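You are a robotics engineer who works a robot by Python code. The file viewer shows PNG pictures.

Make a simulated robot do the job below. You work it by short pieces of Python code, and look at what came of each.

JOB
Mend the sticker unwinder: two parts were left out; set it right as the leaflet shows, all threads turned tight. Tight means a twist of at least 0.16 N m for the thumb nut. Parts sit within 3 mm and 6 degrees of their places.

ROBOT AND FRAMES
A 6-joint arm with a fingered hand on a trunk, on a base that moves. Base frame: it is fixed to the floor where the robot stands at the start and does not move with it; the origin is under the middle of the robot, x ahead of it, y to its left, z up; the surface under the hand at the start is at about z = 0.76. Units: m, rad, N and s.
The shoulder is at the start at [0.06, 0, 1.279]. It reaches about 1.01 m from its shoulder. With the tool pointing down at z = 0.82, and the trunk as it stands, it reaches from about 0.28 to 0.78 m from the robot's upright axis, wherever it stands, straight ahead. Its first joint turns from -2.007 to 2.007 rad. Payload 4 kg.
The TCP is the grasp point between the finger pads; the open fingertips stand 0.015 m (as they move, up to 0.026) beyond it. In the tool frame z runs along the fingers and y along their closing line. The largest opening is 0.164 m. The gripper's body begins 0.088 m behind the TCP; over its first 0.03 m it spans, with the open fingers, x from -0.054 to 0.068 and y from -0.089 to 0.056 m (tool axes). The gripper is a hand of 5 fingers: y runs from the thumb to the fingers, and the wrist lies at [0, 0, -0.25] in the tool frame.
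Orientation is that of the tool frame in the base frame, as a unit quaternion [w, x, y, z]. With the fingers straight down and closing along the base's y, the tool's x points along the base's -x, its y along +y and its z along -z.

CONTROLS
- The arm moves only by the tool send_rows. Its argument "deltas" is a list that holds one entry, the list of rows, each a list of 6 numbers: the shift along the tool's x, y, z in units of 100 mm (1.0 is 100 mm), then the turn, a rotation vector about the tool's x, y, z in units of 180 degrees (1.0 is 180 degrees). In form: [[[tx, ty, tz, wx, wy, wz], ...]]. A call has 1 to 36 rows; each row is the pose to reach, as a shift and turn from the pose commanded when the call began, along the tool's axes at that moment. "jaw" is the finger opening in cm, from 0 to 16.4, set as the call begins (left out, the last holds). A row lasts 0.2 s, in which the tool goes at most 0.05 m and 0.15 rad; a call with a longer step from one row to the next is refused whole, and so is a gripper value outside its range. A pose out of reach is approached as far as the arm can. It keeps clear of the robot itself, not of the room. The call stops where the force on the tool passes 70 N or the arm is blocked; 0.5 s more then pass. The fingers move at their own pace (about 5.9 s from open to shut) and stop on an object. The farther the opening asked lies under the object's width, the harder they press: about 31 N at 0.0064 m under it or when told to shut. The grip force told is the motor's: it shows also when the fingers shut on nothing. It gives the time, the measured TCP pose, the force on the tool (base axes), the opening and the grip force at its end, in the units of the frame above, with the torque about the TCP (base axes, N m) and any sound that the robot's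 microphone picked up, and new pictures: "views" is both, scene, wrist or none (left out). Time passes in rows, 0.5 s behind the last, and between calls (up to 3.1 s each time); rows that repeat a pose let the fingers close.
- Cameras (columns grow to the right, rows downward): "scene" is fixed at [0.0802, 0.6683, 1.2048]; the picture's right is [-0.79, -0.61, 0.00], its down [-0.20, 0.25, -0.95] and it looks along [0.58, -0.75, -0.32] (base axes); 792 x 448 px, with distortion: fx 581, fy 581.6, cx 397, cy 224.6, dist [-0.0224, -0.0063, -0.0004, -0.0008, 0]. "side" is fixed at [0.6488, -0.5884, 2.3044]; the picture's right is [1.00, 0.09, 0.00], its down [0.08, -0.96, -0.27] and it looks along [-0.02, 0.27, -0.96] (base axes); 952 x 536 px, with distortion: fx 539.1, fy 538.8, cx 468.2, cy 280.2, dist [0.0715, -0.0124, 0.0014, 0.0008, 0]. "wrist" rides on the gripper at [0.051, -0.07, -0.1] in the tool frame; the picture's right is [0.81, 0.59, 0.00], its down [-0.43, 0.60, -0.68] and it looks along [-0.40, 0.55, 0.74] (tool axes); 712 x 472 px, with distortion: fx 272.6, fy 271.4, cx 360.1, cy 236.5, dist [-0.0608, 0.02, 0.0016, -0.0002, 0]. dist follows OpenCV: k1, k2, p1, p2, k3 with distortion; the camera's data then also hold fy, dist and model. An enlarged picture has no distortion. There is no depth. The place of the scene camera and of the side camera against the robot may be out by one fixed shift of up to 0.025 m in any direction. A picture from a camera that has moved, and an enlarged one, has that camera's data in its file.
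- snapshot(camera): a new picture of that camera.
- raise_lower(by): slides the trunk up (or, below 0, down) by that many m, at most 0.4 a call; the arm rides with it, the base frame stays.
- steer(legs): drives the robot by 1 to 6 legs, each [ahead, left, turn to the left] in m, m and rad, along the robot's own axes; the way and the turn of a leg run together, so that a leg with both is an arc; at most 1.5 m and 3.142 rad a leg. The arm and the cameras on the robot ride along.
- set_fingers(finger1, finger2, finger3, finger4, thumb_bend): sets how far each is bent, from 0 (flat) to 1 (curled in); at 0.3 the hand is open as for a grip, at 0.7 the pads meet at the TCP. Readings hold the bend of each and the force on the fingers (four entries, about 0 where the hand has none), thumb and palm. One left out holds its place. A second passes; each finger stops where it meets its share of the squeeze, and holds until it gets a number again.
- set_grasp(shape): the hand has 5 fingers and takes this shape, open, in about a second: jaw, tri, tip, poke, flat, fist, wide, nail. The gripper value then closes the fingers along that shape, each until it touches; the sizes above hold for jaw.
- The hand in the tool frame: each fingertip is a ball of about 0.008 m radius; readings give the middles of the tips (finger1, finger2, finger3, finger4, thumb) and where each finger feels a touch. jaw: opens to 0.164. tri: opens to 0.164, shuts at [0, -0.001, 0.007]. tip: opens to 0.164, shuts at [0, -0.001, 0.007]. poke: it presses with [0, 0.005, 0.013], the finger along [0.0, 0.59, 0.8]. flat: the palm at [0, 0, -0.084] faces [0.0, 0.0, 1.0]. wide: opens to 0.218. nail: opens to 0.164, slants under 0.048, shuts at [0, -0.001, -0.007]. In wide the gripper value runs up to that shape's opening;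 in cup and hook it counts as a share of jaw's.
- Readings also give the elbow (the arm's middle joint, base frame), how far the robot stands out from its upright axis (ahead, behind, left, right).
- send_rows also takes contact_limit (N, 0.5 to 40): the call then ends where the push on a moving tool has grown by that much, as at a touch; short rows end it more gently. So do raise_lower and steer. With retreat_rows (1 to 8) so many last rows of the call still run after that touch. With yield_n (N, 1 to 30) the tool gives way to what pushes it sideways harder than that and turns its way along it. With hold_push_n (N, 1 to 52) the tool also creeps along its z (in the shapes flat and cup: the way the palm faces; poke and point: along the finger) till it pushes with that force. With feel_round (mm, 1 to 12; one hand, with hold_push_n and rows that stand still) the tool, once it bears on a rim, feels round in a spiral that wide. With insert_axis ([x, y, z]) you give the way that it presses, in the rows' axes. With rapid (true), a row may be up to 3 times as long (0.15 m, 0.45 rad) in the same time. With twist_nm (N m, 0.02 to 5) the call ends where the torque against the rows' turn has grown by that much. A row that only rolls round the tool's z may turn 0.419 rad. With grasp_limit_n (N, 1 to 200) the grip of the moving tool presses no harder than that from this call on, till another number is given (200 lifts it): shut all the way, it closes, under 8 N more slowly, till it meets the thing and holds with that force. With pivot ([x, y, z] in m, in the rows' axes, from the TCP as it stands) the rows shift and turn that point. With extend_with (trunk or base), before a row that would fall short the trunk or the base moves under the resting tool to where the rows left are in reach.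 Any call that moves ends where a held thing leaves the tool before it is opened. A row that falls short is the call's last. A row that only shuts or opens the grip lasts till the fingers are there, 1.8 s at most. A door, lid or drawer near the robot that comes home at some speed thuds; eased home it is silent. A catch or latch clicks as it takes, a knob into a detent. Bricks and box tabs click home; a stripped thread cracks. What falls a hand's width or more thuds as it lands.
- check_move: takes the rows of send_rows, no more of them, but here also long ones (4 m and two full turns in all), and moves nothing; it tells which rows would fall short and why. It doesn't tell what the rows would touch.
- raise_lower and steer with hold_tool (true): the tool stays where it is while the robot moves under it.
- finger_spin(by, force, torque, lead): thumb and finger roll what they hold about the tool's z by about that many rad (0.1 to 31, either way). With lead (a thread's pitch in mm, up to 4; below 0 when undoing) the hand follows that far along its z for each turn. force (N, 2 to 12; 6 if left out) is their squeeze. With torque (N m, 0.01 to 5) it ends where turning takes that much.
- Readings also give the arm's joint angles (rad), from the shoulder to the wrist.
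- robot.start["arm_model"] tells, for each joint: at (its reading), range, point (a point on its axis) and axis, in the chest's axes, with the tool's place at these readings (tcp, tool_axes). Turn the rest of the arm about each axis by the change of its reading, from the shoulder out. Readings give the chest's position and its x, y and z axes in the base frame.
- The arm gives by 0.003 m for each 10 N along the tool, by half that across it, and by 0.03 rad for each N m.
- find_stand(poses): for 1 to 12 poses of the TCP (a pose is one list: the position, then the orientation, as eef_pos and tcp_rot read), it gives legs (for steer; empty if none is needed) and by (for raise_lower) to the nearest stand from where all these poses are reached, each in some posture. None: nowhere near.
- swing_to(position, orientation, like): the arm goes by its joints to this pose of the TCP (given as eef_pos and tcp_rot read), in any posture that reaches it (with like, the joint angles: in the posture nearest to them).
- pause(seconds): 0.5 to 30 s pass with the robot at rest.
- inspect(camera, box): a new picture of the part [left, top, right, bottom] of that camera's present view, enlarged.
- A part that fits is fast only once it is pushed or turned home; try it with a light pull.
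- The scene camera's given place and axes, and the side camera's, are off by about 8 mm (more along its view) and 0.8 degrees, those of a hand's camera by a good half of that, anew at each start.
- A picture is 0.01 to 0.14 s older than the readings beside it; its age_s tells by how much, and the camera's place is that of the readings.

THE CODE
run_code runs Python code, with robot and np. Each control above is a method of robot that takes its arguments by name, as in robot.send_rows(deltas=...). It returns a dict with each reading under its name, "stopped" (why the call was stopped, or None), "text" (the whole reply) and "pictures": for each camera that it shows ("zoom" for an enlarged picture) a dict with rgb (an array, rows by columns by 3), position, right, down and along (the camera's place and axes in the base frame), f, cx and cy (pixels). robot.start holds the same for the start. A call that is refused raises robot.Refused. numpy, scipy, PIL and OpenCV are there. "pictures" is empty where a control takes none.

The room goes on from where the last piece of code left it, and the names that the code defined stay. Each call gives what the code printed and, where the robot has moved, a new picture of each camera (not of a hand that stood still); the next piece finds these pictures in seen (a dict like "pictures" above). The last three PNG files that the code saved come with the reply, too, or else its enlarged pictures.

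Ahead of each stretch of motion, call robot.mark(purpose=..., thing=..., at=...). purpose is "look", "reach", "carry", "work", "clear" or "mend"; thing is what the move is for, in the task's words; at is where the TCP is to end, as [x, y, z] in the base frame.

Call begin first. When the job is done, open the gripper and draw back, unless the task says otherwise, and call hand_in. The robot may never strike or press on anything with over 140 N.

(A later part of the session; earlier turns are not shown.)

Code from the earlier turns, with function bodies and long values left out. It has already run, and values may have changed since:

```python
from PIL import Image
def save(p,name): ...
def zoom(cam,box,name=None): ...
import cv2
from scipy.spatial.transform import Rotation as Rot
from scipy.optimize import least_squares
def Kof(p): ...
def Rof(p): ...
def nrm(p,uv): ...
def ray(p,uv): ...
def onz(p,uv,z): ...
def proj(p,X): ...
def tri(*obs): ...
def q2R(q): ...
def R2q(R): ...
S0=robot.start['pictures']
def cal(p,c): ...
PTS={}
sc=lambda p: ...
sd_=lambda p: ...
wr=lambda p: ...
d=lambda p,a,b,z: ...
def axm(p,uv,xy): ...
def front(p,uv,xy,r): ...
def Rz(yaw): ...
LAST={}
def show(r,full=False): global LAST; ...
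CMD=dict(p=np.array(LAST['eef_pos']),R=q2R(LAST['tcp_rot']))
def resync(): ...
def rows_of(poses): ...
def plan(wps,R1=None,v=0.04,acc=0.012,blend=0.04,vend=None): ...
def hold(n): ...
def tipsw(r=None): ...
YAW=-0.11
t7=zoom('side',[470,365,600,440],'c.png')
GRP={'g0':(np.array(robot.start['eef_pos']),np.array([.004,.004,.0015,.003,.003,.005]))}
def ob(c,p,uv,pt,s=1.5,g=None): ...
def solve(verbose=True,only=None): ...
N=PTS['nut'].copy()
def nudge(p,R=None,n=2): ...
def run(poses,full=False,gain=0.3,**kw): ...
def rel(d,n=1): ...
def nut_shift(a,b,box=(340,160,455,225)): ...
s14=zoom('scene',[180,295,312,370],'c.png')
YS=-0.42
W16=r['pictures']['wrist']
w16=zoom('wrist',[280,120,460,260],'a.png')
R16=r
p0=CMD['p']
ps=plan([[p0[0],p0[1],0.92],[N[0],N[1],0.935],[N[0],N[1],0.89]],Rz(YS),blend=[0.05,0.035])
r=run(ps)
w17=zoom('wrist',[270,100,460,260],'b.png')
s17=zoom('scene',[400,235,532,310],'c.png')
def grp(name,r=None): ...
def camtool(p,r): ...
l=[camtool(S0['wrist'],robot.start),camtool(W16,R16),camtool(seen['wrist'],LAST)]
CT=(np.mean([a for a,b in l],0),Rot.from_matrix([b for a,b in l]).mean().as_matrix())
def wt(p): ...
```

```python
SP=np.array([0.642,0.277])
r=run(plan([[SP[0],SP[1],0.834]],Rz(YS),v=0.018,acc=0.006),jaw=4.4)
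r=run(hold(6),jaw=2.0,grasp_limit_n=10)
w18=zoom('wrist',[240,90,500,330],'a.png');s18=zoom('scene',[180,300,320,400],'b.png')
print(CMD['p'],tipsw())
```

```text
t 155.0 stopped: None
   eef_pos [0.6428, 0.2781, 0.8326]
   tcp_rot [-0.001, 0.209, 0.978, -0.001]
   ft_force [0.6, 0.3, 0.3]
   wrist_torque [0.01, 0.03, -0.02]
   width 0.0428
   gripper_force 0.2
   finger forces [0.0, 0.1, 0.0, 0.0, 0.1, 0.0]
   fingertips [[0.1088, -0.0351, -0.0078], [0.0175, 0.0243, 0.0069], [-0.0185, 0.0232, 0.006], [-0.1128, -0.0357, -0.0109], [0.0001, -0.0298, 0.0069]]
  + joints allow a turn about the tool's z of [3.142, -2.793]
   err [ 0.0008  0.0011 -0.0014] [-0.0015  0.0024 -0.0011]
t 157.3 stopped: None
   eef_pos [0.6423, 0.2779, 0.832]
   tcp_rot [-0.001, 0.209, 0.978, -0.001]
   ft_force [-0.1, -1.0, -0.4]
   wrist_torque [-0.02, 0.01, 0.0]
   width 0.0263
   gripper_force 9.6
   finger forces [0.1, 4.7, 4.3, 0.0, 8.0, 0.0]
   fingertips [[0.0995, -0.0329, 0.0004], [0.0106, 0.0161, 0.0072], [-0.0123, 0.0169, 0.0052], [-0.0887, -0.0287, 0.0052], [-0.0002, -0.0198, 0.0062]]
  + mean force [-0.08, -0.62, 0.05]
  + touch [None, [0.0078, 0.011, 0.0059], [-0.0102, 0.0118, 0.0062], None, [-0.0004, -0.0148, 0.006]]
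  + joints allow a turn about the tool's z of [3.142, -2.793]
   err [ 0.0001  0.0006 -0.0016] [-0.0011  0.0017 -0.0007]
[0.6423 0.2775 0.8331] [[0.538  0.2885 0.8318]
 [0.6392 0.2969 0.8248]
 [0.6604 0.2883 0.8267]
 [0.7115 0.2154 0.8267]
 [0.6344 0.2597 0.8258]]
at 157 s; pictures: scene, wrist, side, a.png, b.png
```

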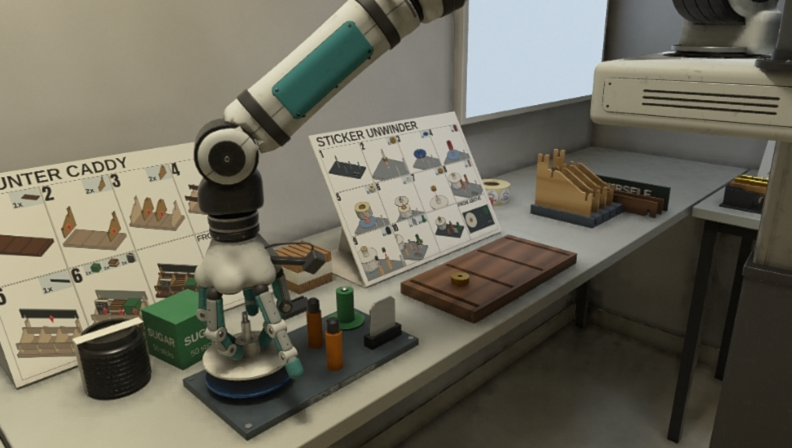

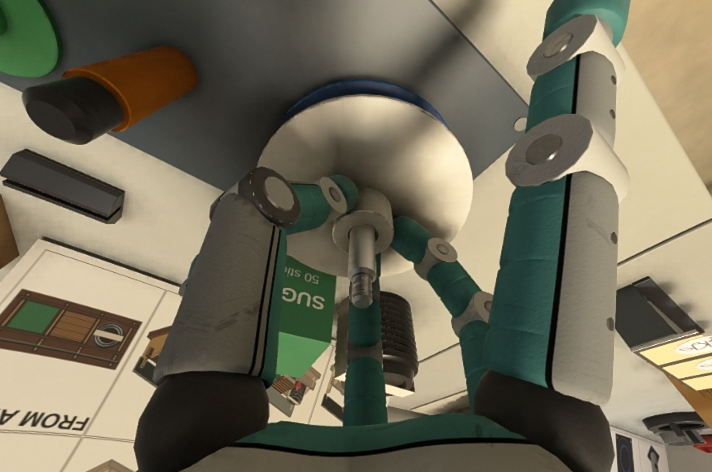

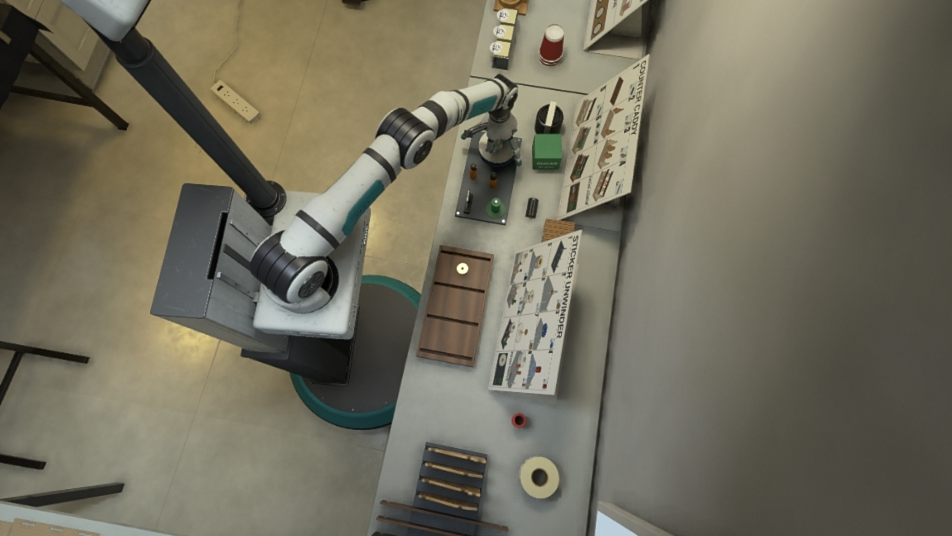

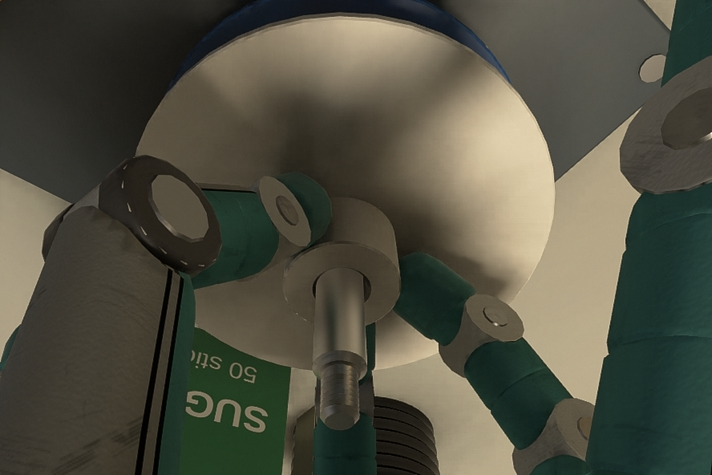

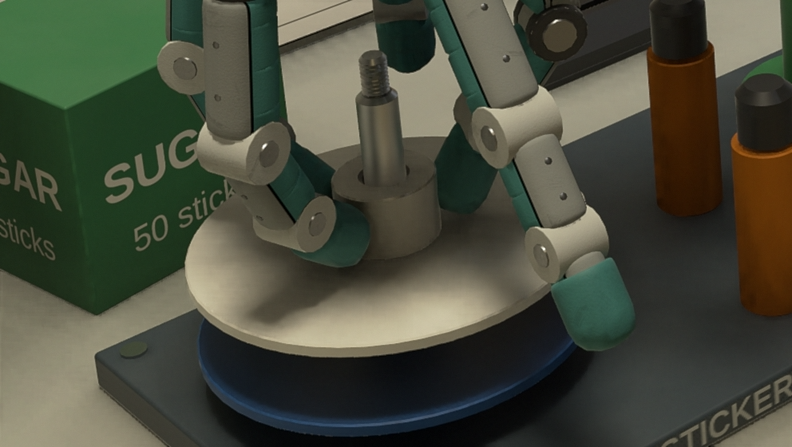

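```python
DISC_GRIP=dict(p=CMD['p'].copy(),R=CMD['R'].copy(),w=w18)
robot.mark(purpose='carry',thing='white top disc',at=[0.556,-0.27,0.806])
p0=CMD['p']
r=run([(p0+[0,0,z],CMD['R']) for z in (0.003,0.009,0.017,0.026,0.036,0.047,0.059,0.071,0.08)])
w19=zoom('wrist',[240,90,500,330],'a.png');s19=zoom('scene',[170,260,330,410],'b.png')
```

```text
t 159.5 stopped: None
   eef_pos [0.6399, 0.2773, 0.9138]
   tcp_rot [0.0, 0.209, 0.978, 0.0]
   ft_force [1.2, 0.0, -1.1]
   wrist_torque [-0.02, -0.03, 0.01]
   width 0.0263
   gripper_force 10.5
   finger forces [0.0, 5.0, 4.9, 0.0, 8.3, 0.0]
   fingertips [[0.0995, -0.0329, 0.0004], [0.0106, 0.0161, 0.0072], [-0.0123, 0.0169, 0.0052], [-0.0887, -0.0287, 0.0052], [-0.0002, -0.0198, 0.0062]]
  + touch [None, [0.0086, 0.0113, 0.0065], [-0.0095, 0.0117, 0.0061], None, [-0.0006, -0.0139, 0.0059]]
  + joints allow a turn about the tool's z of [3.142, -2.793]
   err [-0.0024 -0.0002  0.0007] [ 0.0008 -0.0012 -0.0005]
at 159 s; pictures: scene, wrist, side, a.png, b.png
```

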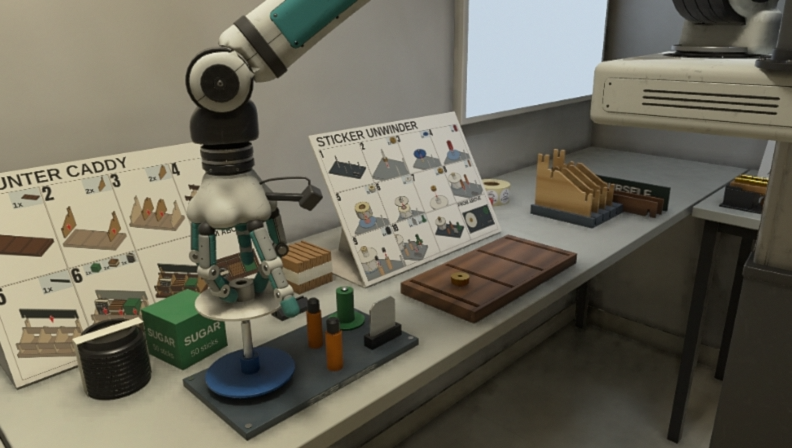

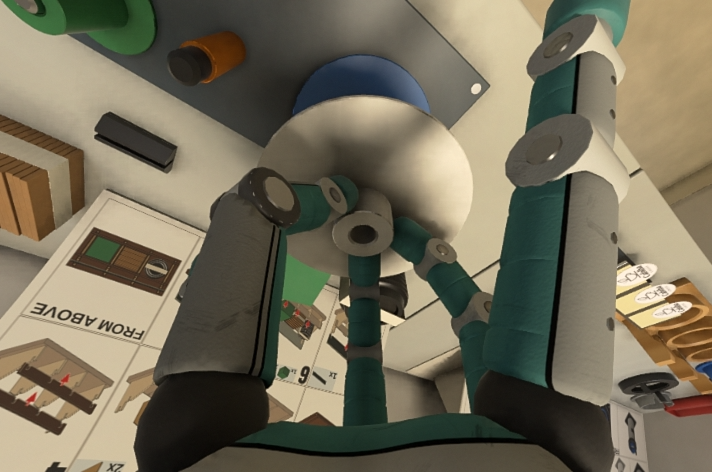

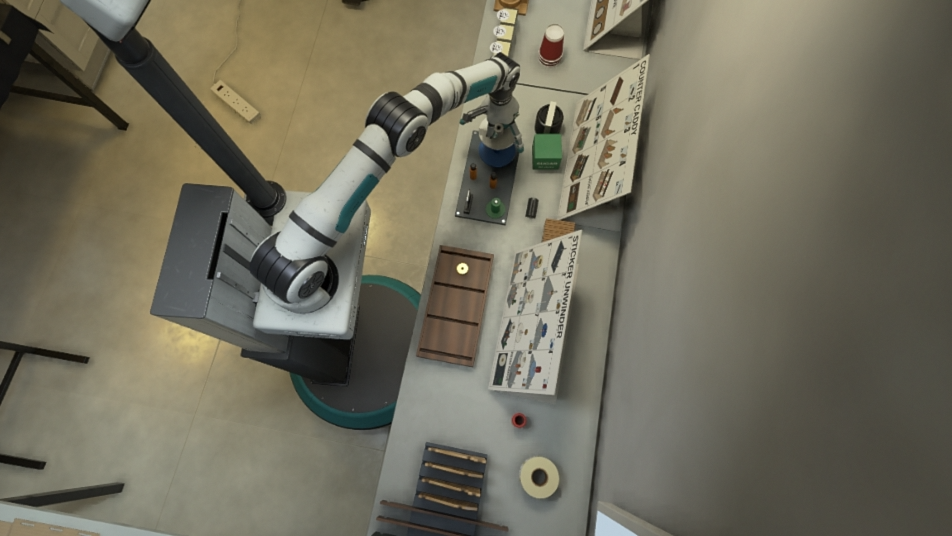

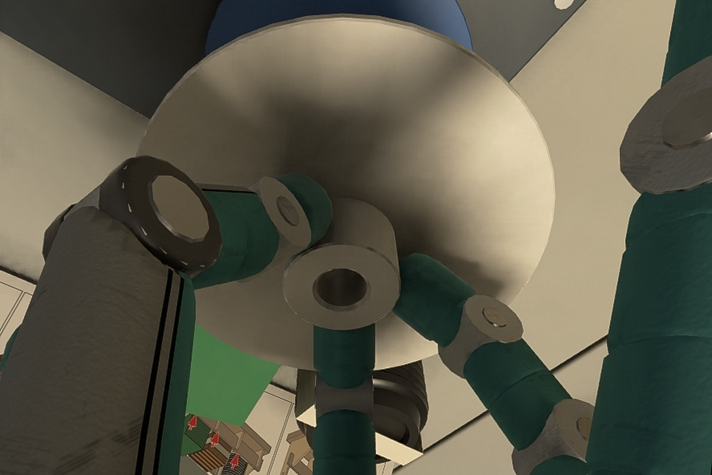

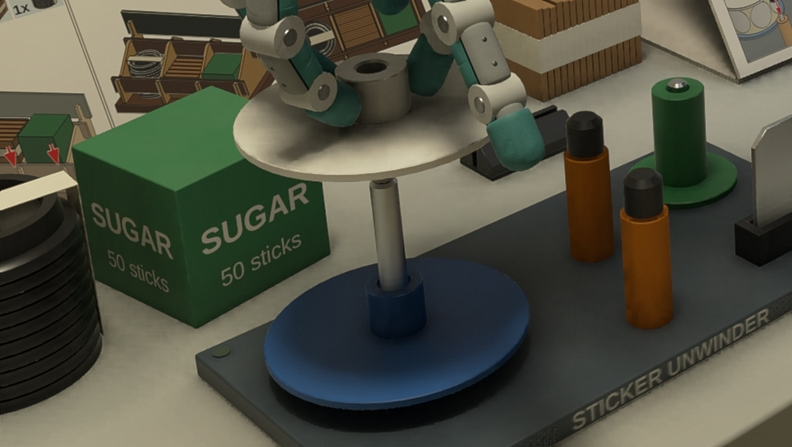

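```python
DS=np.array([0.556,-0.27])
ps=plan([[DS[0],DS[1],0.91],[DS[0],DS[1],0.817]],Rz(YS),blend=0.07)
print(len(ps),robot.check_move(deltas=[rows_of(ps)])['text'])
r=run(ps)
def touch(d,n,limit,**kw):
    """contact-limited straight move; keeps the tracked commanded line"""
    p0,R0=CMD['p'].copy(),CMD['R'].copy();u=np.array(d,float)/np.linalg.norm(d)
    r=run(rel(d,n),contact_limit=limit,**kw)
    if r['stopped']:
        CMD['p']=p0+u*((np.array(r['eef_pos'])-p0)@u);CMD['R']=R0
    return r
if not r['stopped']: r=touch([0,0,-0.017],8,3)
w20=zoom('wrist',[240,90,500,330],'a.png');s20=zoom('scene',[440,220,572,295],'b.png');s21=zoom('scene',[180,305,330,415],'c.png')
```

```text
18 every row is in reach
fingertips at the last pose, as now bent (base frame): [[0.451, -0.26, 0.815], [0.552, -0.252, 0.809], [0.573, -0.26, 0.809], [0.625, -0.333, 0.81], [0.547, -0.289, 0.809]]
t 163.5 stopped: None
   eef_pos [0.5561, -0.2697, 0.8162]
   tcp_rot [0.0, 0.209, 0.978, 0.0]
   ft_force [0.2, 0.2, -0.1]
   wrist_torque [0.0, 0.03, -0.02]
   width 0.0263
   gripper_force 9.8
   finger forces [0.1, 5.3, 4.5, 0.0, 8.4, 0.1]
   fingertips [[0.0995, -0.0329, 0.0004], [0.0106, 0.0161, 0.0072], [-0.0123, 0.0169, 0.0052], [-0.0887, -0.0287, 0.0052], [-0.0002, -0.0198, 0.0062]]
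  + touch [None, [0.008, 0.0111, 0.0062], [-0.0095, 0.0112, 0.0059], None, [0.0001, -0.0143, 0.0059]]
  + joints allow a turn about the tool's z of [4.189, -2.094]
   err [ 0.0001  0.0003 -0.0008] [ 0.     -0.     -0.0011]
t 165.3 stopped: stopped in row 7: the force on the tool changed by as much as was asked; the commanded pose now lies on the row's line, as far along as the tool got
   eef_pos [0.5558, -0.271, 0.8064]
   tcp_rot [-0.001, 0.209, 0.978, -0.001]
   ft_force [0.3, -0.5, 0.2]
   wrist_torque [-0.01, 0.03, -0.01]
   width 0.0262
   gripper_force 10.1
   finger forces [0.0, 5.4, 5.0, 0.0, 9.2, 0.0]
   fingertips [[0.0995, -0.0329, 0.0004], [0.0106, 0.0161, 0.0072], [-0.0123, 0.0169, 0.0052], [-0.0887, -0.0287, 0.0052], [-0.0002, -0.0198, 0.0062]]
  + touch [None, [0.0082, 0.011, 0.0056], [-0.0089, 0.0116, 0.0062], None, [-0.0006, -0.0129, 0.0061]]
  + joints allow a turn about the tool's z of [4.189, -2.094]
  + stopped in row 7 the force on the tool changed by as much as was asked; the commanded pose now lies on the row's line, as far along as the tool got
at 165 s; pictures: scene, wrist, side, a.png, b.png, c.png
```

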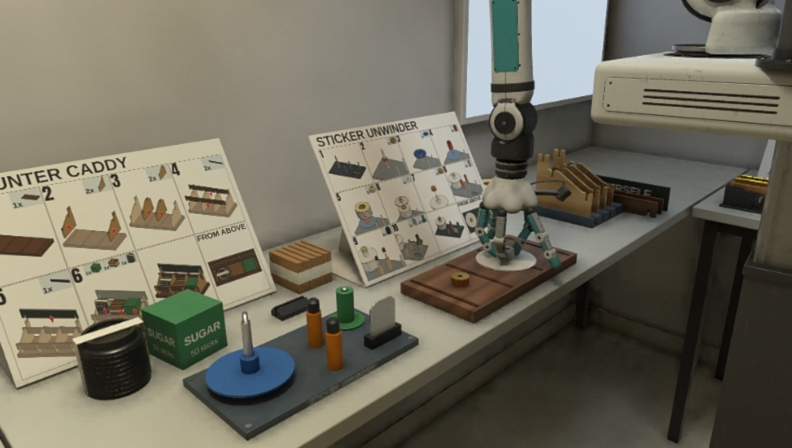

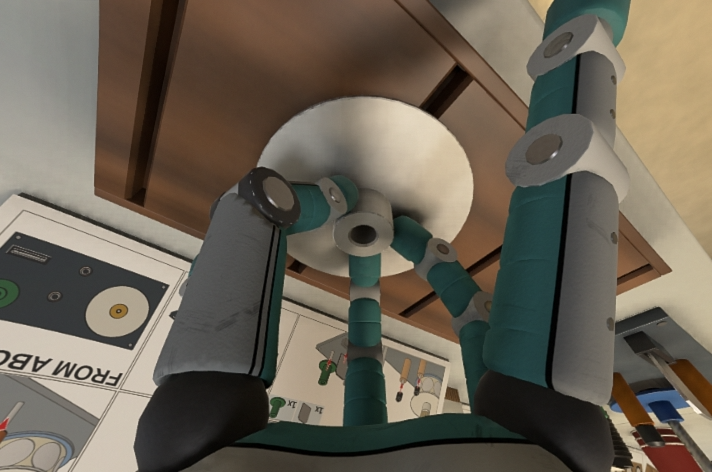

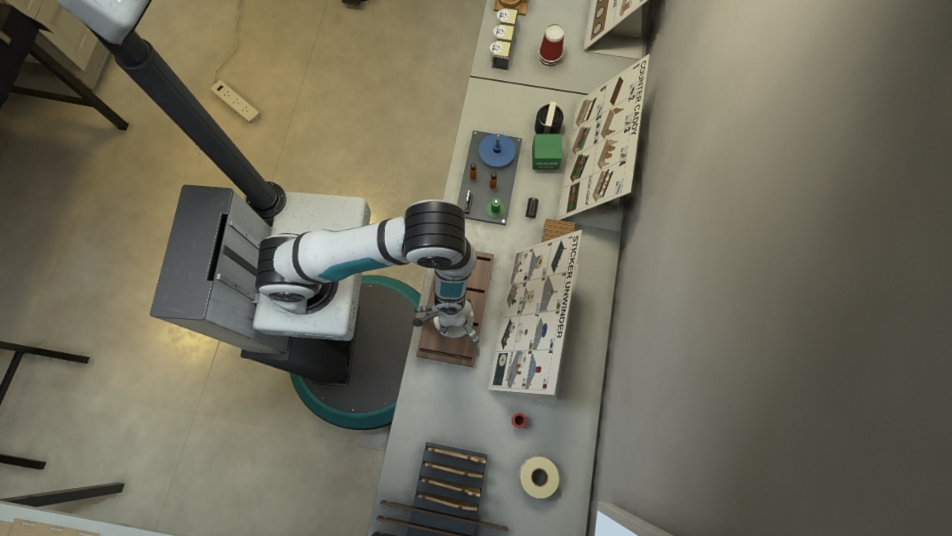

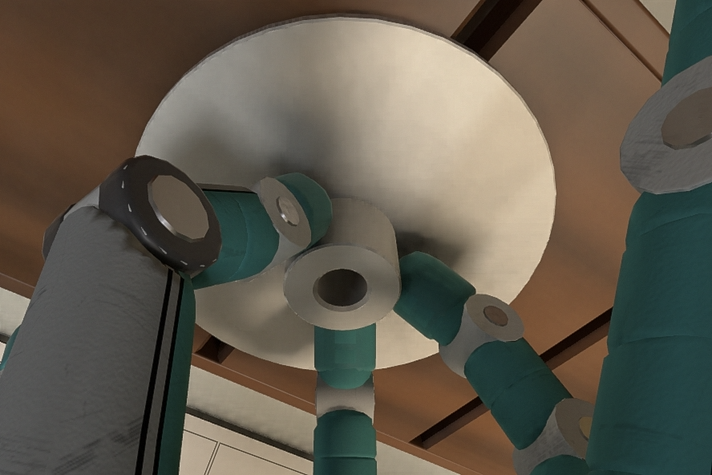

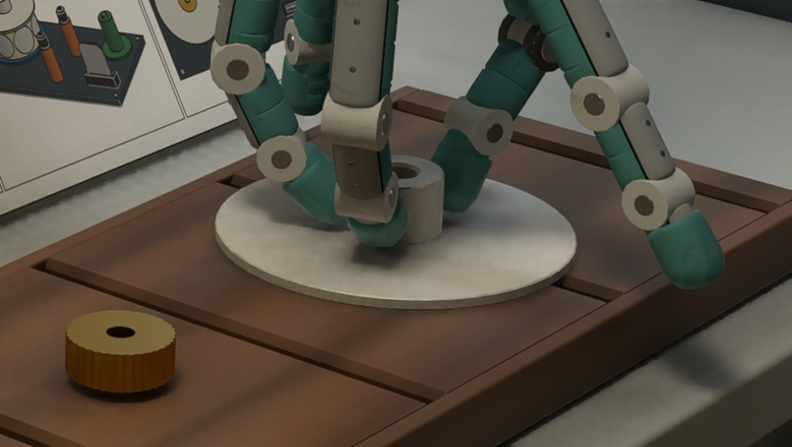

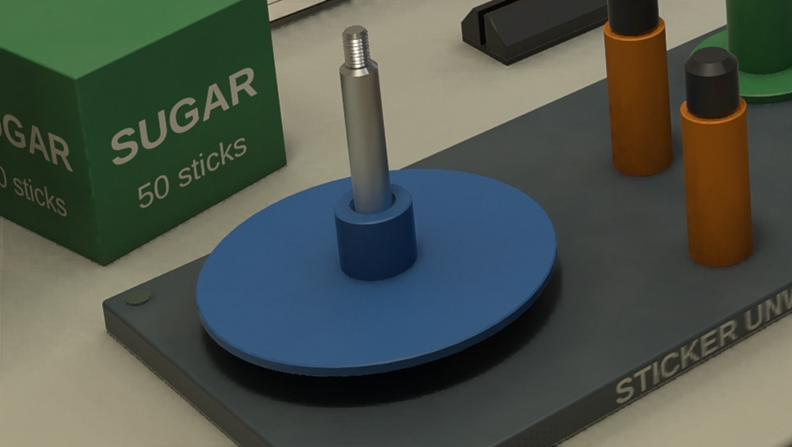

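```python
DISC_SET=dict(p=CMD['p'].copy(),R=CMD['R'].copy())
grp('g6');W20=seen['wrist']
ob('wrist',W20,(94,195),'b3',0.7,'g6');ob('wrist',W20,(672,271),'b1',1.0,'g6')
t22=zoom('side',[400,400,570,536],'a.png');s22=zoom('scene',[470,135,680,240],'b.png')
solve(only=['stud','roll','leafTR','b3'])
p=sd_(t7)
print('leaf BR',onz(p,(140,180),0.766),'foot',onz(p,(624,284),0.765),'hub',onz(p,(362,396),0.808))
```

```text
scene [ 0.0023 -0.0066 -0.014  -0.0024 -0.0119  0.0098] [0.0025 0.0022 0.0024 0.0024 0.0027 0.0022]
side [-0.0149 -0.0053  0.0046  0.0042 -0.0049  0.0035] [0.0057 0.0053 0.0047 0.0034 0.0037 0.0025]
wrist [-0.001  -0.0033  0.0002 -0.0026 -0.0019 -0.0012] [0.0006 0.0007 0.0008 0.0031 0.0034 0.0028]
g0 [-0.0003  0.0021 -0.0006  0.0011 -0.0017 -0.0015]
g1 [-0.0001 -0.0007 -0.0003 -0.0015  0.0023  0.0002]
g2 [ 0.0002 -0.0005 -0.0002 -0.0002  0.0001 -0.0001]
g3 [-0.0006  0.0014  0.0006  0.0012  0.0009 -0.0004]
g4 [ 0.     -0.0007 -0.0007 -0.0004 -0.0005 -0.0001]
g5 [ 0.0004  0.0001  0.0002  0.     -0.0001  0.    ]
g6 [ 0.0001  0.0006  0.0006  0.0016  0.0004 -0.    ]
b3 [ 0.6229 -0.402   0.7837] [0.0016 0.0017 0.001 ]
leafTR [ 0.817  -0.479   1.0253] [0.002  0.0018 0.0015]
roll [ 0.817  -0.6708  0.8101] [0.0025 0.0025 0.0019]
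stud [0.642  0.2769 0.8719] [0.001  0.0008 0.001 ]
rms 0.6557698171625413 [(31, 'wrist', 'cap2', array([0. , 2.8])), (46, 'scene', 'fix', array([ 2.8, -0.2])), (53, 'wrist', 'fix', array([0.7, 2. ]))]
leaf BR [ 0.6694 -0.4594  0.766 ] foot [ 0.8584 -0.4831  0.765 ] hub [ 0.7566 -0.5347  0.808 ]
at 165 s; pictures: a.png, b.png
```

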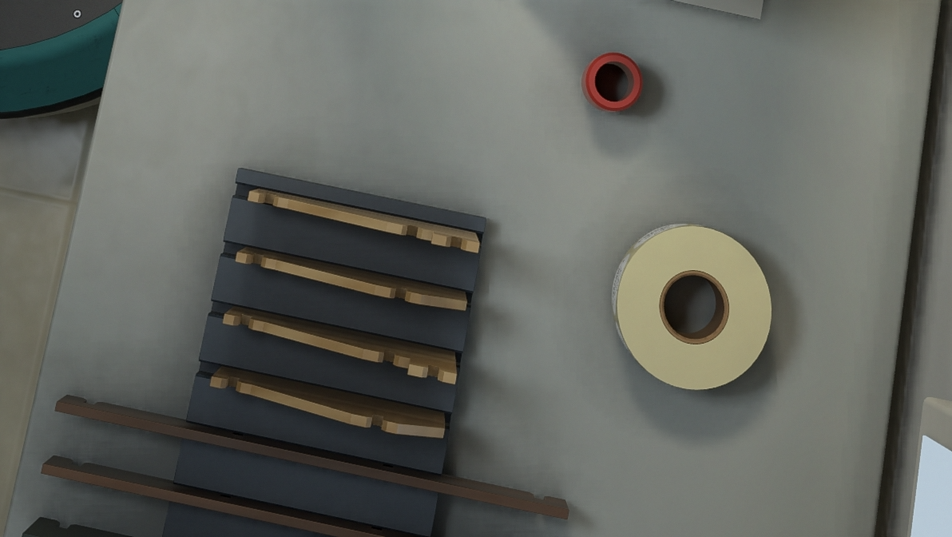

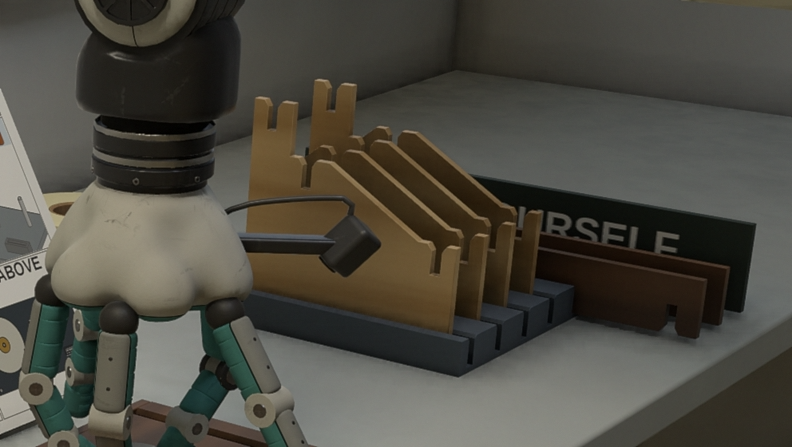

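```python
a,e1=tri((sc(s22),(257,97)),(sd_(t22),(477,247)));b,e2=tri((sc(s22),(316,80)),(sd_(t22),(454,378)));c,e3=tri((sc(s22),(457,247)),(sd_(t22),(251,196)))
print(a,e1,b,e2,c,e3)
print('rail end',onz(sd_(t22),(567,511),0.81),'rack corner',onz(sd_(t22),(486,218),0.785))
def seg(a,b,n=30): return np.linspace(a,b,n)
def quad(a,b,c,n=40,m=40): return np.array([np.array(a)+(np.array(b)-a)*u+(np.array(c)-a)*v for u in np.linspace(0,1,n) for v in np.linspace(0,1,m)])
BR=np.array([0.6694,-0.4594,0.763]);TR=PTS['leafTR'];BL=BR+[0.051,0.408,0]
ENV={'leaf':np.r_[quad(BR,TR,BL,100,40),quad(BR+[.005,-.0006,-.003],TR+[.005,-.0006,-.003],BL,100,3)]}
prof=[]
for k in range(4):
    off=(b-a)*k/2;off[2]=0
    top=a+off-([0,0,0] if k%2==0 else [0,0,0.03]);mid=top+(c-a)*0.2*[1,1,0];low=c+off
    prof+=[seg(top*[1,1,0]+[0,0,.763],top),seg(top,mid),seg(mid,low)]
ENV['rack']=np.concatenate(prof+[seg([0.683,-0.63,.785],[0.515,-0.612,.785]),seg([0.683,-0.63,.785],[0.66,-0.85,.785]),seg([0.742,-0.80,.815],[0.42,-0.77,.815])])
th=np.linspace(0,2*np.pi,60)
ENV['roll']=np.concatenate([np.c_[0.817+.05*np.cos(th),-0.6708+.05*np.sin(th),th*0+z] for z in (.77,.79,.812)])
from scipy.spatial import cKDTree
def handpts(rt,five=False):
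    P=[];Rr=[]
    def cap(a,b,r):
        for x in seg(np.array(a,float),np.array(b,float),8): P.append(x);Rr.append(r)
    for az,act in ((-18,five),(54,1),(126,1),(198,five),(-90,1)):
        u=np.array([np.cos(np.radians(az)),np.sin(np.radians(az)),0]);Z=np.array([0,0,1.])
        for r_ in ([rt] if act else [0.093,0.119]):
            k=np.interp(r_,[0.022,0.033,0.09,0.119],[0.051,0.056,0.076,0.086]);j=np.interp(r_,[0.022,0.033,0.09,0.119],[0.037,0.045,0.086,0.106]);zt=np.interp(r_,[0.09,0.119],[0.007,-0.011])
            cap(u*.047-Z*.088,u*k-Z*.039,.0125);cap(u*k-Z*.039,u*j+Z*(zt-.016),.0125);cap(u*j+Z*(zt-.016),u*r_+Z*zt,.0095)
        cap(u*.04-Z*.105,u*.025-Z*.125,.02)
    cap([0,0,-.11],[0,0,-.18],.045);cap([0,0,-.19],[0,0,-.26],.055)
    cap([0.025,-0.035,-.12],[0.056,-0.077,-.108],.012);cap([0.056,-0.077,-.108],[0.057,-0.078,-.11],.02)
    return np.array(P),np.array(Rr)
def clear(poses,rt,skip=(),five=False):
    P,Rr=handpts(rt,five);out={}
    for n,E in ENV.items():
        if n in skip: continue
        t=cKDTree(E);out[n]=round(float(min((t.query(p+P@R.T)[0]-Rr).min() for p,R in poses)),4)
    return out
H=np.array([0.7566,-0.5347])
for yaw in (-0.3,-0.11,0,0.1,0.2,0.3,0.45):
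    print(yaw,clear([(np.r_[H,z],Rz(yaw)) for z in np.arange(0.80,0.851,0.005)],0.034))
```

```text
[ 0.6725 -0.6412  0.915 ] [0.0009, 0.0009] [ 0.6645 -0.716   0.9147] [0.001, 0.001] [ 0.527  -0.6261  0.8402] [0.0002, 0.0002]
rail end [ 0.7428 -0.7984  0.81  ] rack corner [ 0.6797 -0.6284  0.785 ]
-0.3 {'leaf': 0.0003, 'rack': 0.0293, 'roll': 0.0174}
-0.11 {'leaf': 0.0059, 'rack': 0.02, 'roll': 0.0391}
0 {'leaf': 0.0081, 'rack': 0.0194, 'roll': 0.0431}
0.1 {'leaf': 0.0064, 'rack': 0.0222, 'roll': 0.0404}
0.2 {'leaf': 0.005, 'rack': 0.0276, 'roll': 0.0385}
0.3 {'leaf': 0.0036, 'rack': 0.026, 'roll': 0.0372}
0.45 {'leaf': 0.0004, 'rack': 0.0147, 'roll': 0.0368}
at 165 s; pictures: none, as the robot has not moved
```

```python
p0=CMD['p'].copy()
pre=hold(1)+rel([0,0,0.001],2)+[(p0+[0,0,z],CMD['R']) for z in (0.004,0.012)]
keep=dict(CMD);CMD['p']=pre[-1][0]
ps=plan([[p0[0],p0[1],0.885],[0.585,-0.545,0.885],[0.72,-0.548,0.87],[0.7566,-0.541,0.842]],Rz(0),blend=[0.04,0.08,0.03])
print(len(ps),clear(ps,0.036))
CMD.update(keep)
print(robot.check_move(deltas=[rows_of(pre+ps)])['text'])
assert min(clear(ps,0.036).values())>0.008
robot.mark(purpose='clear',thing='white top disc',at=[0.556,-0.27,0.82])
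r=run(pre,jaw=5.4)
robot.mark(purpose='reach',thing='red hub',at=[0.757,-0.535,0.803])
r=run(ps)
w23=zoom('wrist',[270,110,460,270],'a.png');t23=zoom('side',[450,365,600,460],'b.png')
print(proj(wr(w23),np.r_[H,0.808]))
```

```text
15 {'leaf': 0.0146, 'rack': 0.023, 'roll': 0.0499}
every row is in reach
fingertips at the last pose, as now bent (base frame): [[0.656, -0.575, 0.841], [0.745, -0.526, 0.835], [0.768, -0.525, 0.835], [0.845, -0.571, 0.836], [0.756, -0.562, 0.835]]
t 167.8 stopped: None
   eef_pos [0.5555, -0.2698, 0.8161]
   tcp_rot [0.0, 0.209, 0.978, 0.0]
   ft_force [-0.3, 0.0, -0.9]
   wrist_torque [-0.01, 0.03, -0.01]
   width 0.054
   gripper_force 0.0
   finger forces [0.1, 0.0, 0.1, 0.0, 0.0, 0.0]
   fingertips [[0.1127, -0.0367, -0.0116], [0.0202, 0.0276, 0.0059], [-0.021, 0.0287, 0.0057], [-0.1118, -0.0364, -0.0113], [0.0, -0.0348, 0.0077]]
  + joints allow a turn about the tool's z of [4.189, -2.094]
   err [-0.0005  0.0001 -0.0023] [ 0.     -0.     -0.0007]
t 171.9 stopped: None
   eef_pos [0.7554, -0.5431, 0.8425]
   tcp_rot [0.001, -0.001, 1.0, 0.002]
   ft_force [-0.4, 0.6, 0.1]
   wrist_torque [-0.02, 0.02, 0.03]
   width 0.054
   gripper_force 0.1
   finger forces [0.0, 0.0, 0.0, 0.1, 0.1, 0.1]
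   fingertips [[0.1127, -0.0367, -0.0116], [0.0202, 0.0276, 0.0059], [-0.021, 0.0287, 0.0057], [-0.1118, -0.0364, -0.0113], [0.0, -0.0348, 0.0077]]
  + joints allow a turn about the tool's z of [4.887, -0.873]
   err [-0.0012 -0.0021  0.0005] [ 0.004 -0.002  0.002]
[[373.5332 273.6547]]
at 172 s; pictures: scene, wrist, side, a.png, b.png
```

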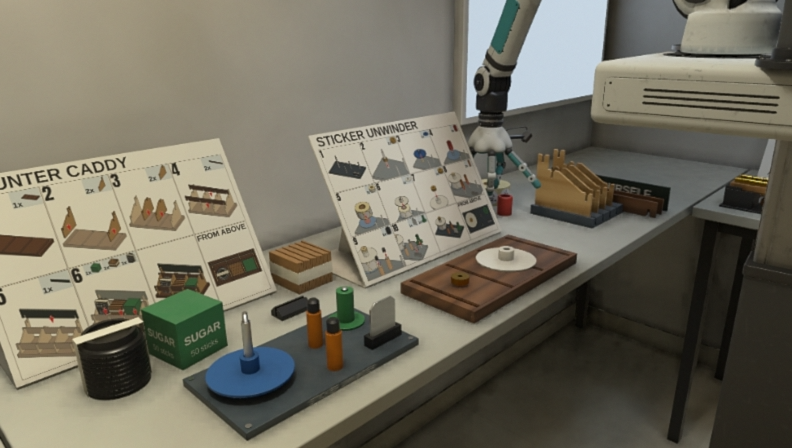

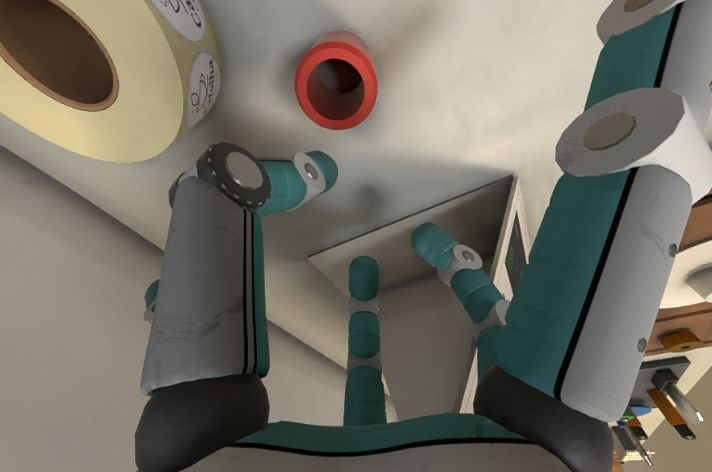

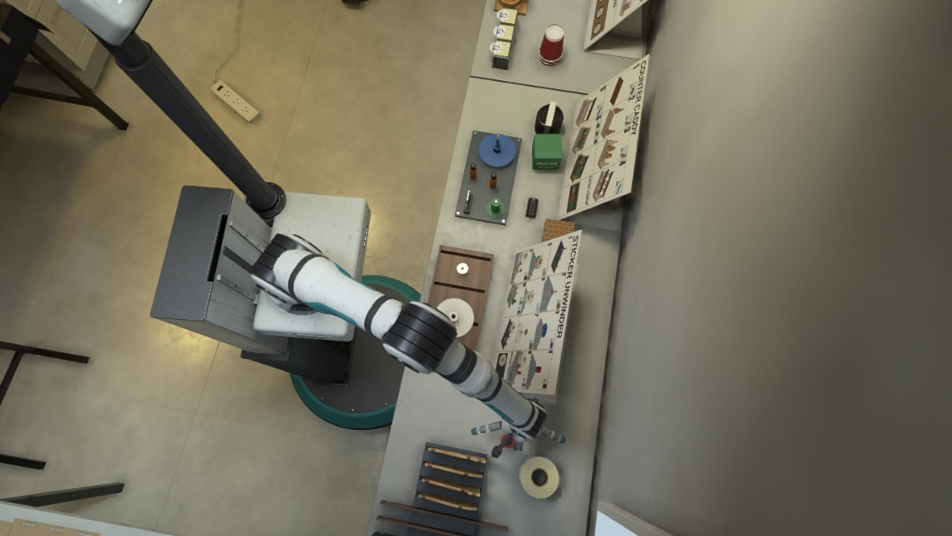

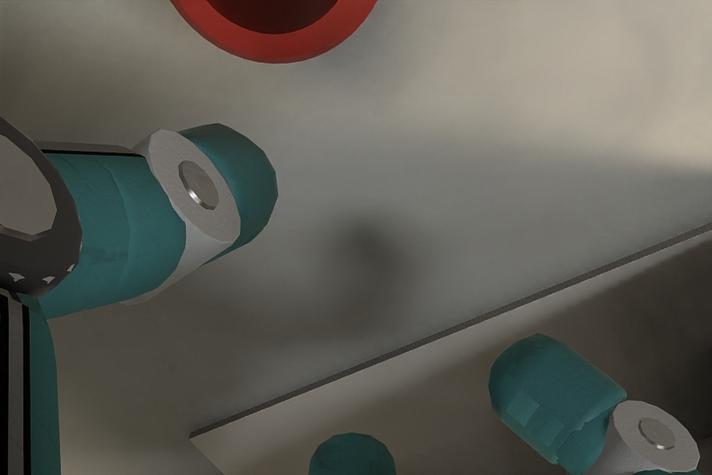

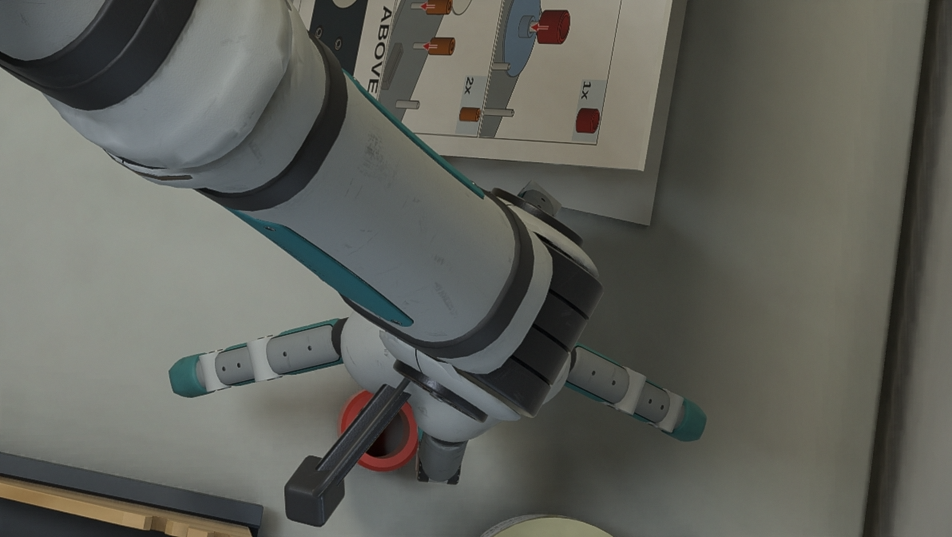

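```python
print(LAST['text'])
w24=zoom('wrist',[250,15,430,145],'a.png');s24=zoom('scene',[440,160,572,235],'b.png')
A=np.asarray(S0['side']['rgb']).astype(float);B=np.asarray(seen['side']['rgb']).astype(float)
D=np.clip(np.abs(A-B)*3,0,255).astype(np.uint8)
Image.fromarray(np.hstack([D[:,380:680],B[:,380:680].astype(np.uint8)])).resize((1200,1072)).save('c.png')
W24=seen['wrist'];R24=LAST
```

```text
time_s: 171.9
eef_pos: [0.7554, -0.5431, 0.8425]
tcp_rot: [0.001, -0.001, 1.0, 0.002]
ft_force: [-0.4, 0.6, 0.1]
wrist_torque: [-0.02, 0.02, 0.03]
width: 0.054
gripper_force: 0.1
shape: tip
bend: [0.0, 0.57, 0.57, 0.0, 0.57]
finger forces: [0.0, 0.0, 0.0, 0.1, 0.1, 0.1]
fingertips: [[0.1127, -0.0367, -0.0116], [0.0202, 0.0276, 0.0059], [-0.021, 0.0287, 0.0057], [-0.1118, -0.0364, -0.0113], [0.0, -0.0348, 0.0077]]
joint angles: [0.45, 1.044, 0.0, 1.567, 0.012, 0.529, -2.032]
elbow: [0.5385, -0.4392, 1.4217]
joints allow a turn about the tool's z of: [4.887, -0.873]
trunk travel left (down, up): [-0.807, 0.183]
robot x, y, heading: [0.1847, -0.2995, -0.001]
stands out: [0.694, 0.339, 0.312, 0.341]
chest position: [0.188, -0.3004, 1.278]
chest axes: [[1.0, 0.0016, -0.0018], [-0.0016, 1.0, 0.0002], [0.0019, -0.0002, 1.0]]
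at 172 s; pictures: a.png, b.png, c.png
```

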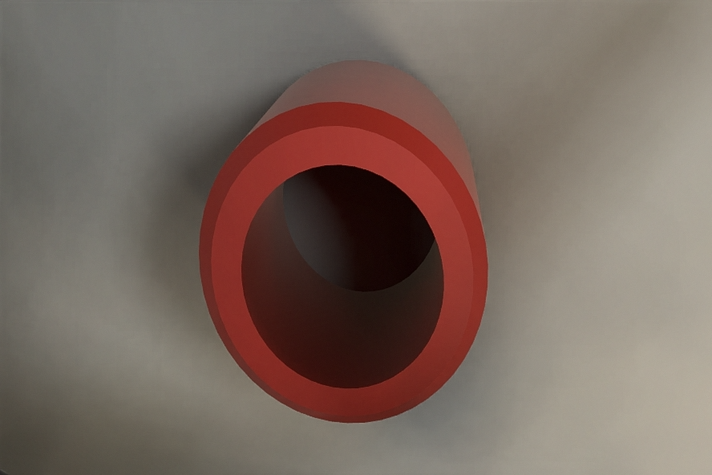

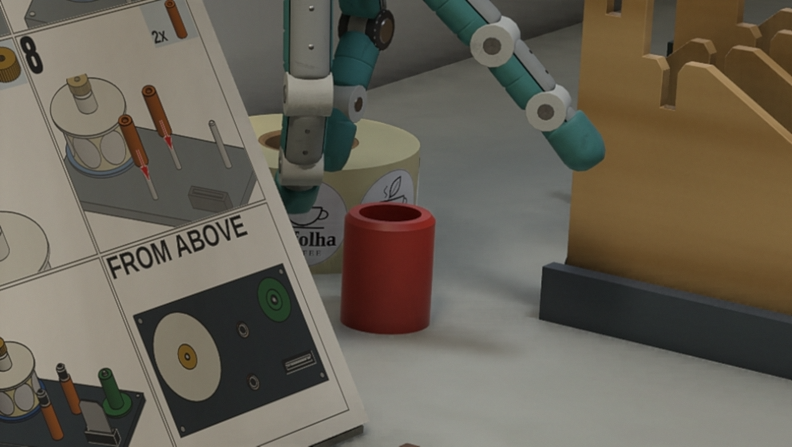

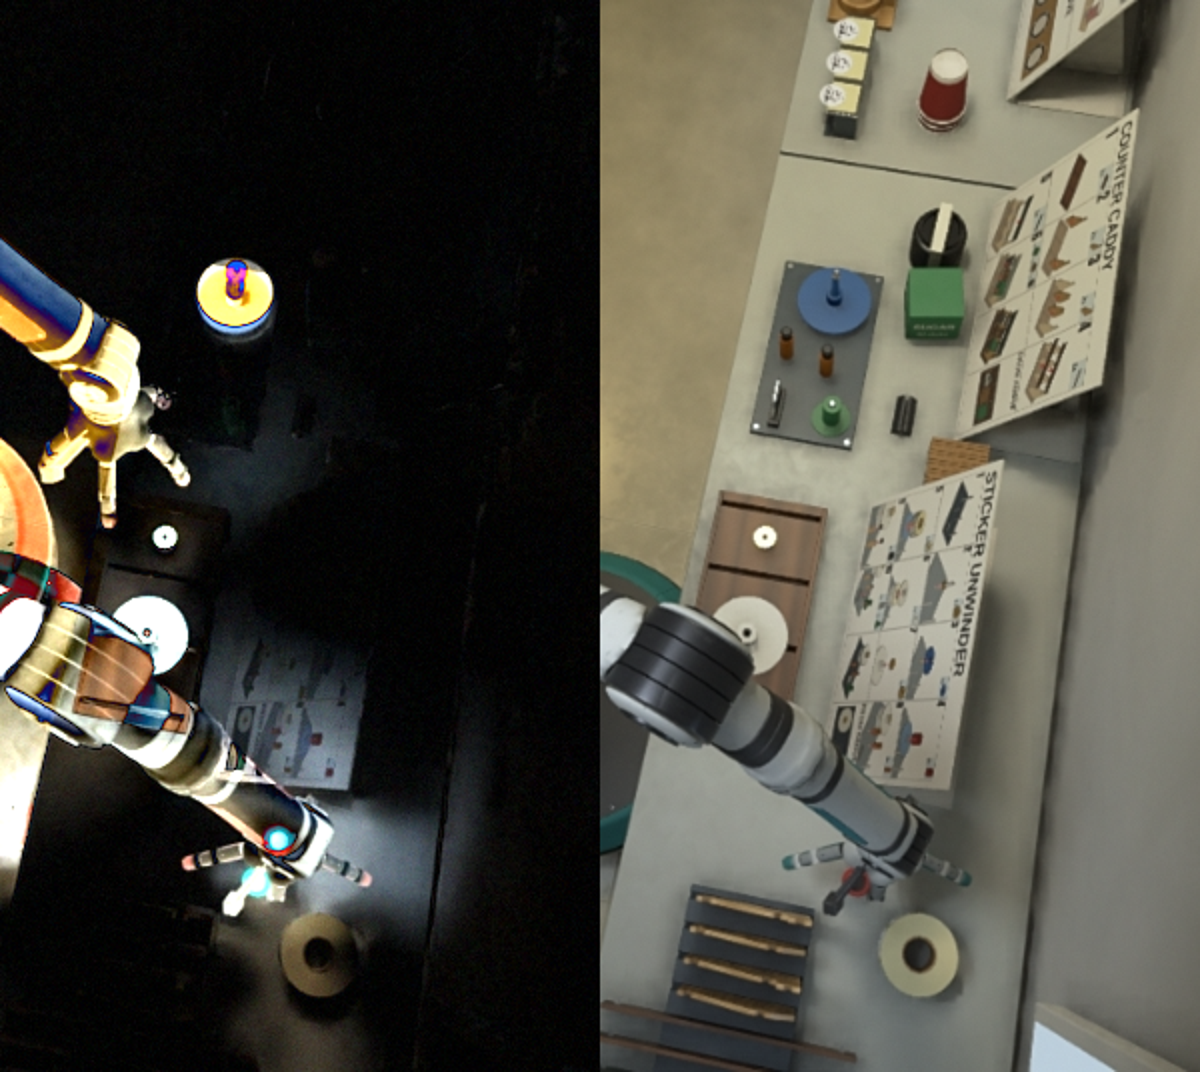

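```python
from scipy.ndimage import map_coordinates, gaussian_filter
def circ(c,r,tilt=(0,0),n=120,a=None):
    a=np.linspace(0,2*np.pi,n,endpoint=False) if a is None else a
    return np.array(c)+np.c_[r*np.cos(a),r*np.sin(a),0*a]@Rot.from_rotvec([tilt[0],tilt[1],0]).as_matrix().T
def edges(p,uv,w=6,thr=2.0):
    I=gaussian_filter(np.asarray(p['rgb']).astype(float),(0.8,0.8,0))
    t=np.roll(uv,-1,0)-np.roll(uv,1,0);n=np.c_[t[:,1],-t[:,0]];n/=np.linalg.norm(n,axis=1)[:,None]
    s=np.arange(-w,w+.01,.25);P=uv[:,None]+n[:,None]*s[None,:,None]
    V=np.stack([map_coordinates(I[...,k],[P[...,1],P[...,0]],order=1,mode='nearest') for k in range(3)],-1)
    g=np.linalg.norm(V[:,4:]-V[:,:-4],axis=-1);i=g.argmax(1)
    ok=(g.max(1)>thr)&(i>0)&(i<g.shape[1]-1)&(uv[:,0]>2)&(uv[:,1]>2)&(uv[:,0]<I.shape[1]-3)&(uv[:,1]<I.shape[0]-3)
    return uv+n*s[2:-2][i][:,None],n,ok
def fit(model,x0,ws=(8,4,2.5),prior=None):
    """model(x)->list of (picture, 3D points of a closed curve)"""
    x=np.array(x0,float)
    for w in ws:
        E=[edges(p,proj(p,X),w) for p,X in model(x)]
        def res(x):
            r=[((proj(p,X)-e)*n).sum(1)[ok] for (p,X),(e,n,ok) in zip(model(x),E)]
            if prior is not None: r.append((x-x0)/np.array(prior))
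            return np.concatenate(r)
        s=least_squares(res,x,loss='cauchy',f_scale=max(0.5,w/6),x_scale=0.001);x=s.x
    r=res(x);print('fit n',len(r),'inliers',(abs(r)<1).sum(),x)
    return x
def draw(curves,name):
    ims={}
    for p,X in curves:
        k=id(p['rgb'])
        if k not in ims: ims[k]=np.asarray(p['rgb']).astype(np.uint8).copy()
        for u,v in proj(p,X)[::2]:
            if abs(u)<5000 and abs(v)<5000: cv2.circle(ims[k],(int(round(u*16)),int(round(v*16))),14,(0,255,255),-1,cv2.LINE_AA,4)
    L=list(ims.values());h=max(i.shape[0] for i in L)
    Image.fromarray(np.hstack([np.pad(i,((0,h-i.shape[0]),(0,0),(0,0))) for i in L])).save(name)
grp('g7',R24)
ob('wrist',w23,(190,437),'foot',2,'g7');ob('side',t7,(624,284),'foot',1.5)
X,e=tri((wr(w24),(343,283)),(sc(s24),(389,213)));print(X,e)
pw=wr(w24)
m=lambda x:[(pw,circ([x[0],x[1],X[2]],x[2])),(pw,circ([x[0],x[1],X[2]],x[3]))]
x=fit(m,[*onz(pw,(343,283),X[2])[:2],0.0125,0.0165])
ob('wrist',w24,proj(pw,[x[0],x[1],X[2]])[0],'hub',1,'g7');ob('scene',s24,(389,213),'hub',1);ob('side',t23,(379.5,430.5),'hub',1.5)
solve(only=['hub','roll','stud','foot','leafTR'])
HB=PTS['hub'];pw=wr(w24);ps_=sc(s24)
print('wrist-only',onz(pw,proj(m(x)[0][0],[x[0],x[1],X[2]])[0],HB[2]),'CMD-meas',CMD['p']-R24['eef_pos'])
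print('outer r',axm(ps_,(343,270),HB),axm(ps_,(432,270),HB),'bottom z',front(ps_,(386,334),HB,0.0185))
draw(m(x),'a.png')
for yaw in (-0.6,-0.45,-0.3,-0.15,0,0.15,0.3,0.6,0.9,1.2,-0.9,-1.2,-1.5):
    print(yaw,clear([(np.r_[HB[:2],z],Rz(yaw)) for z in np.arange(0.80,0.851,0.005)],0.034))
```

```text
[ 0.7352 -0.5942  0.8077] [0.0002, 0.0002]
fit n 232 inliers 232 [ 0.7352 -0.5942  0.0131  0.0169]
scene [ 0.0034 -0.0071 -0.016  -0.0027 -0.0129  0.009 ] [0.002  0.0022 0.0021 0.0024 0.0019 0.0021]
side [-0.0158 -0.0061 -0.0025  0.0025 -0.0038  0.0014] [0.0058 0.0053 0.0035 0.0033 0.0037 0.0018]
wrist [-0.0008 -0.0032 -0.0002 -0.0021 -0.0034 -0.0021] [0.0006 0.0007 0.0008 0.0031 0.0033 0.0026]
g0 [-0.0003  0.001  -0.0002  0.0017 -0.0013 -0.0001]
g1 [-0.0001 -0.0005 -0.0002 -0.0014  0.0019  0.0006]
g2 [ 0.0003 -0.0004 -0.0004 -0.0002  0.0001 -0.0002]
g3 [-0.0004  0.0012  0.0005  0.0011  0.0006 -0.0001]
g4 [ 0.0001 -0.0007 -0.0007 -0.0004 -0.0006 -0.0002]
g5 [ 0.0003  0.0001  0.0002  0.     -0.0001  0.    ]
g6 [ 0.0002 -0.0004  0.0005  0.0001 -0.     -0.001 ]
g7 [-0.0003  0.0015  0.0001  0.0003  0.0002  0.0001]
foot [ 0.8618 -0.4856  0.7612] [0.0015 0.0016 0.002 ]
hub [ 0.7347 -0.5931  0.8084] [0.0011 0.0016 0.0016]
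leafTR [ 0.8193 -0.4813  1.0254] [0.0014 0.0015 0.0015]
roll [ 0.8197 -0.6746  0.8092] [0.0015 0.0019 0.0019]
stud [0.6423 0.277  0.8716] [0.001  0.0008 0.001 ]
rms 0.7133406673267081 [(3, 'scene', 'fix', array([ 2.3, -0.2])), (31, 'wrist', 'cap2', array([0. , 2.8])), (46, 'scene', 'fix', array([ 3. , -0.3])), (53, 'wrist', 'fix', array([0.9, 2.1])), (77, 'side', 'hub', array([2.6, 0.1]))]
wrist-only [ 0.735  -0.5943  0.8084] CMD-meas [ 0.0008  0.0015 -0.0004]
outer r (0.0184, 0.7825) (0.0188, 0.7842) bottom z 0.7606
-0.6 {'leaf': 0.0558, 'rack': -0.0071, 'roll': 0.0066}
-0.45 {'leaf': 0.0578, 'rack': -0.0197, 'roll': 0.0103}
-0.3 {'leaf': 0.0609, 'rack': -0.0105, 'roll': 0.0072}
-0.15 {'leaf': 0.0653, 'rack': -0.0011, 'roll': -0.0014}
0 {'leaf': 0.0665, 'rack': 0.0015, 'roll': -0.0096}
0.15 {'leaf': 0.0613, 'rack': 0.0027, 'roll': 0.0011}
0.3 {'leaf': 0.0575, 'rack': -0.0088, 'roll': 0.013}
0.6 {'leaf': 0.0555, 'rack': -0.0103, 'roll': 0.0048}
0.9 {'leaf': 0.0596, 'rack': 0.0169, 'roll': 0.0033}
1.2 {'leaf': 0.0532, 'rack': 0.0222, 'roll': 0.0087}
-0.9 {'leaf': 0.0565, 'rack': 0.0099, 'roll': -0.0096}
-1.2 {'leaf': 0.0411, 'rack': 0.0169, 'roll': 0.0124}
-1.5 {'leaf': 0.0113, 'rack': 0.0267, 'roll': 0.0046}
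at 172 s; pictures: a.png
```

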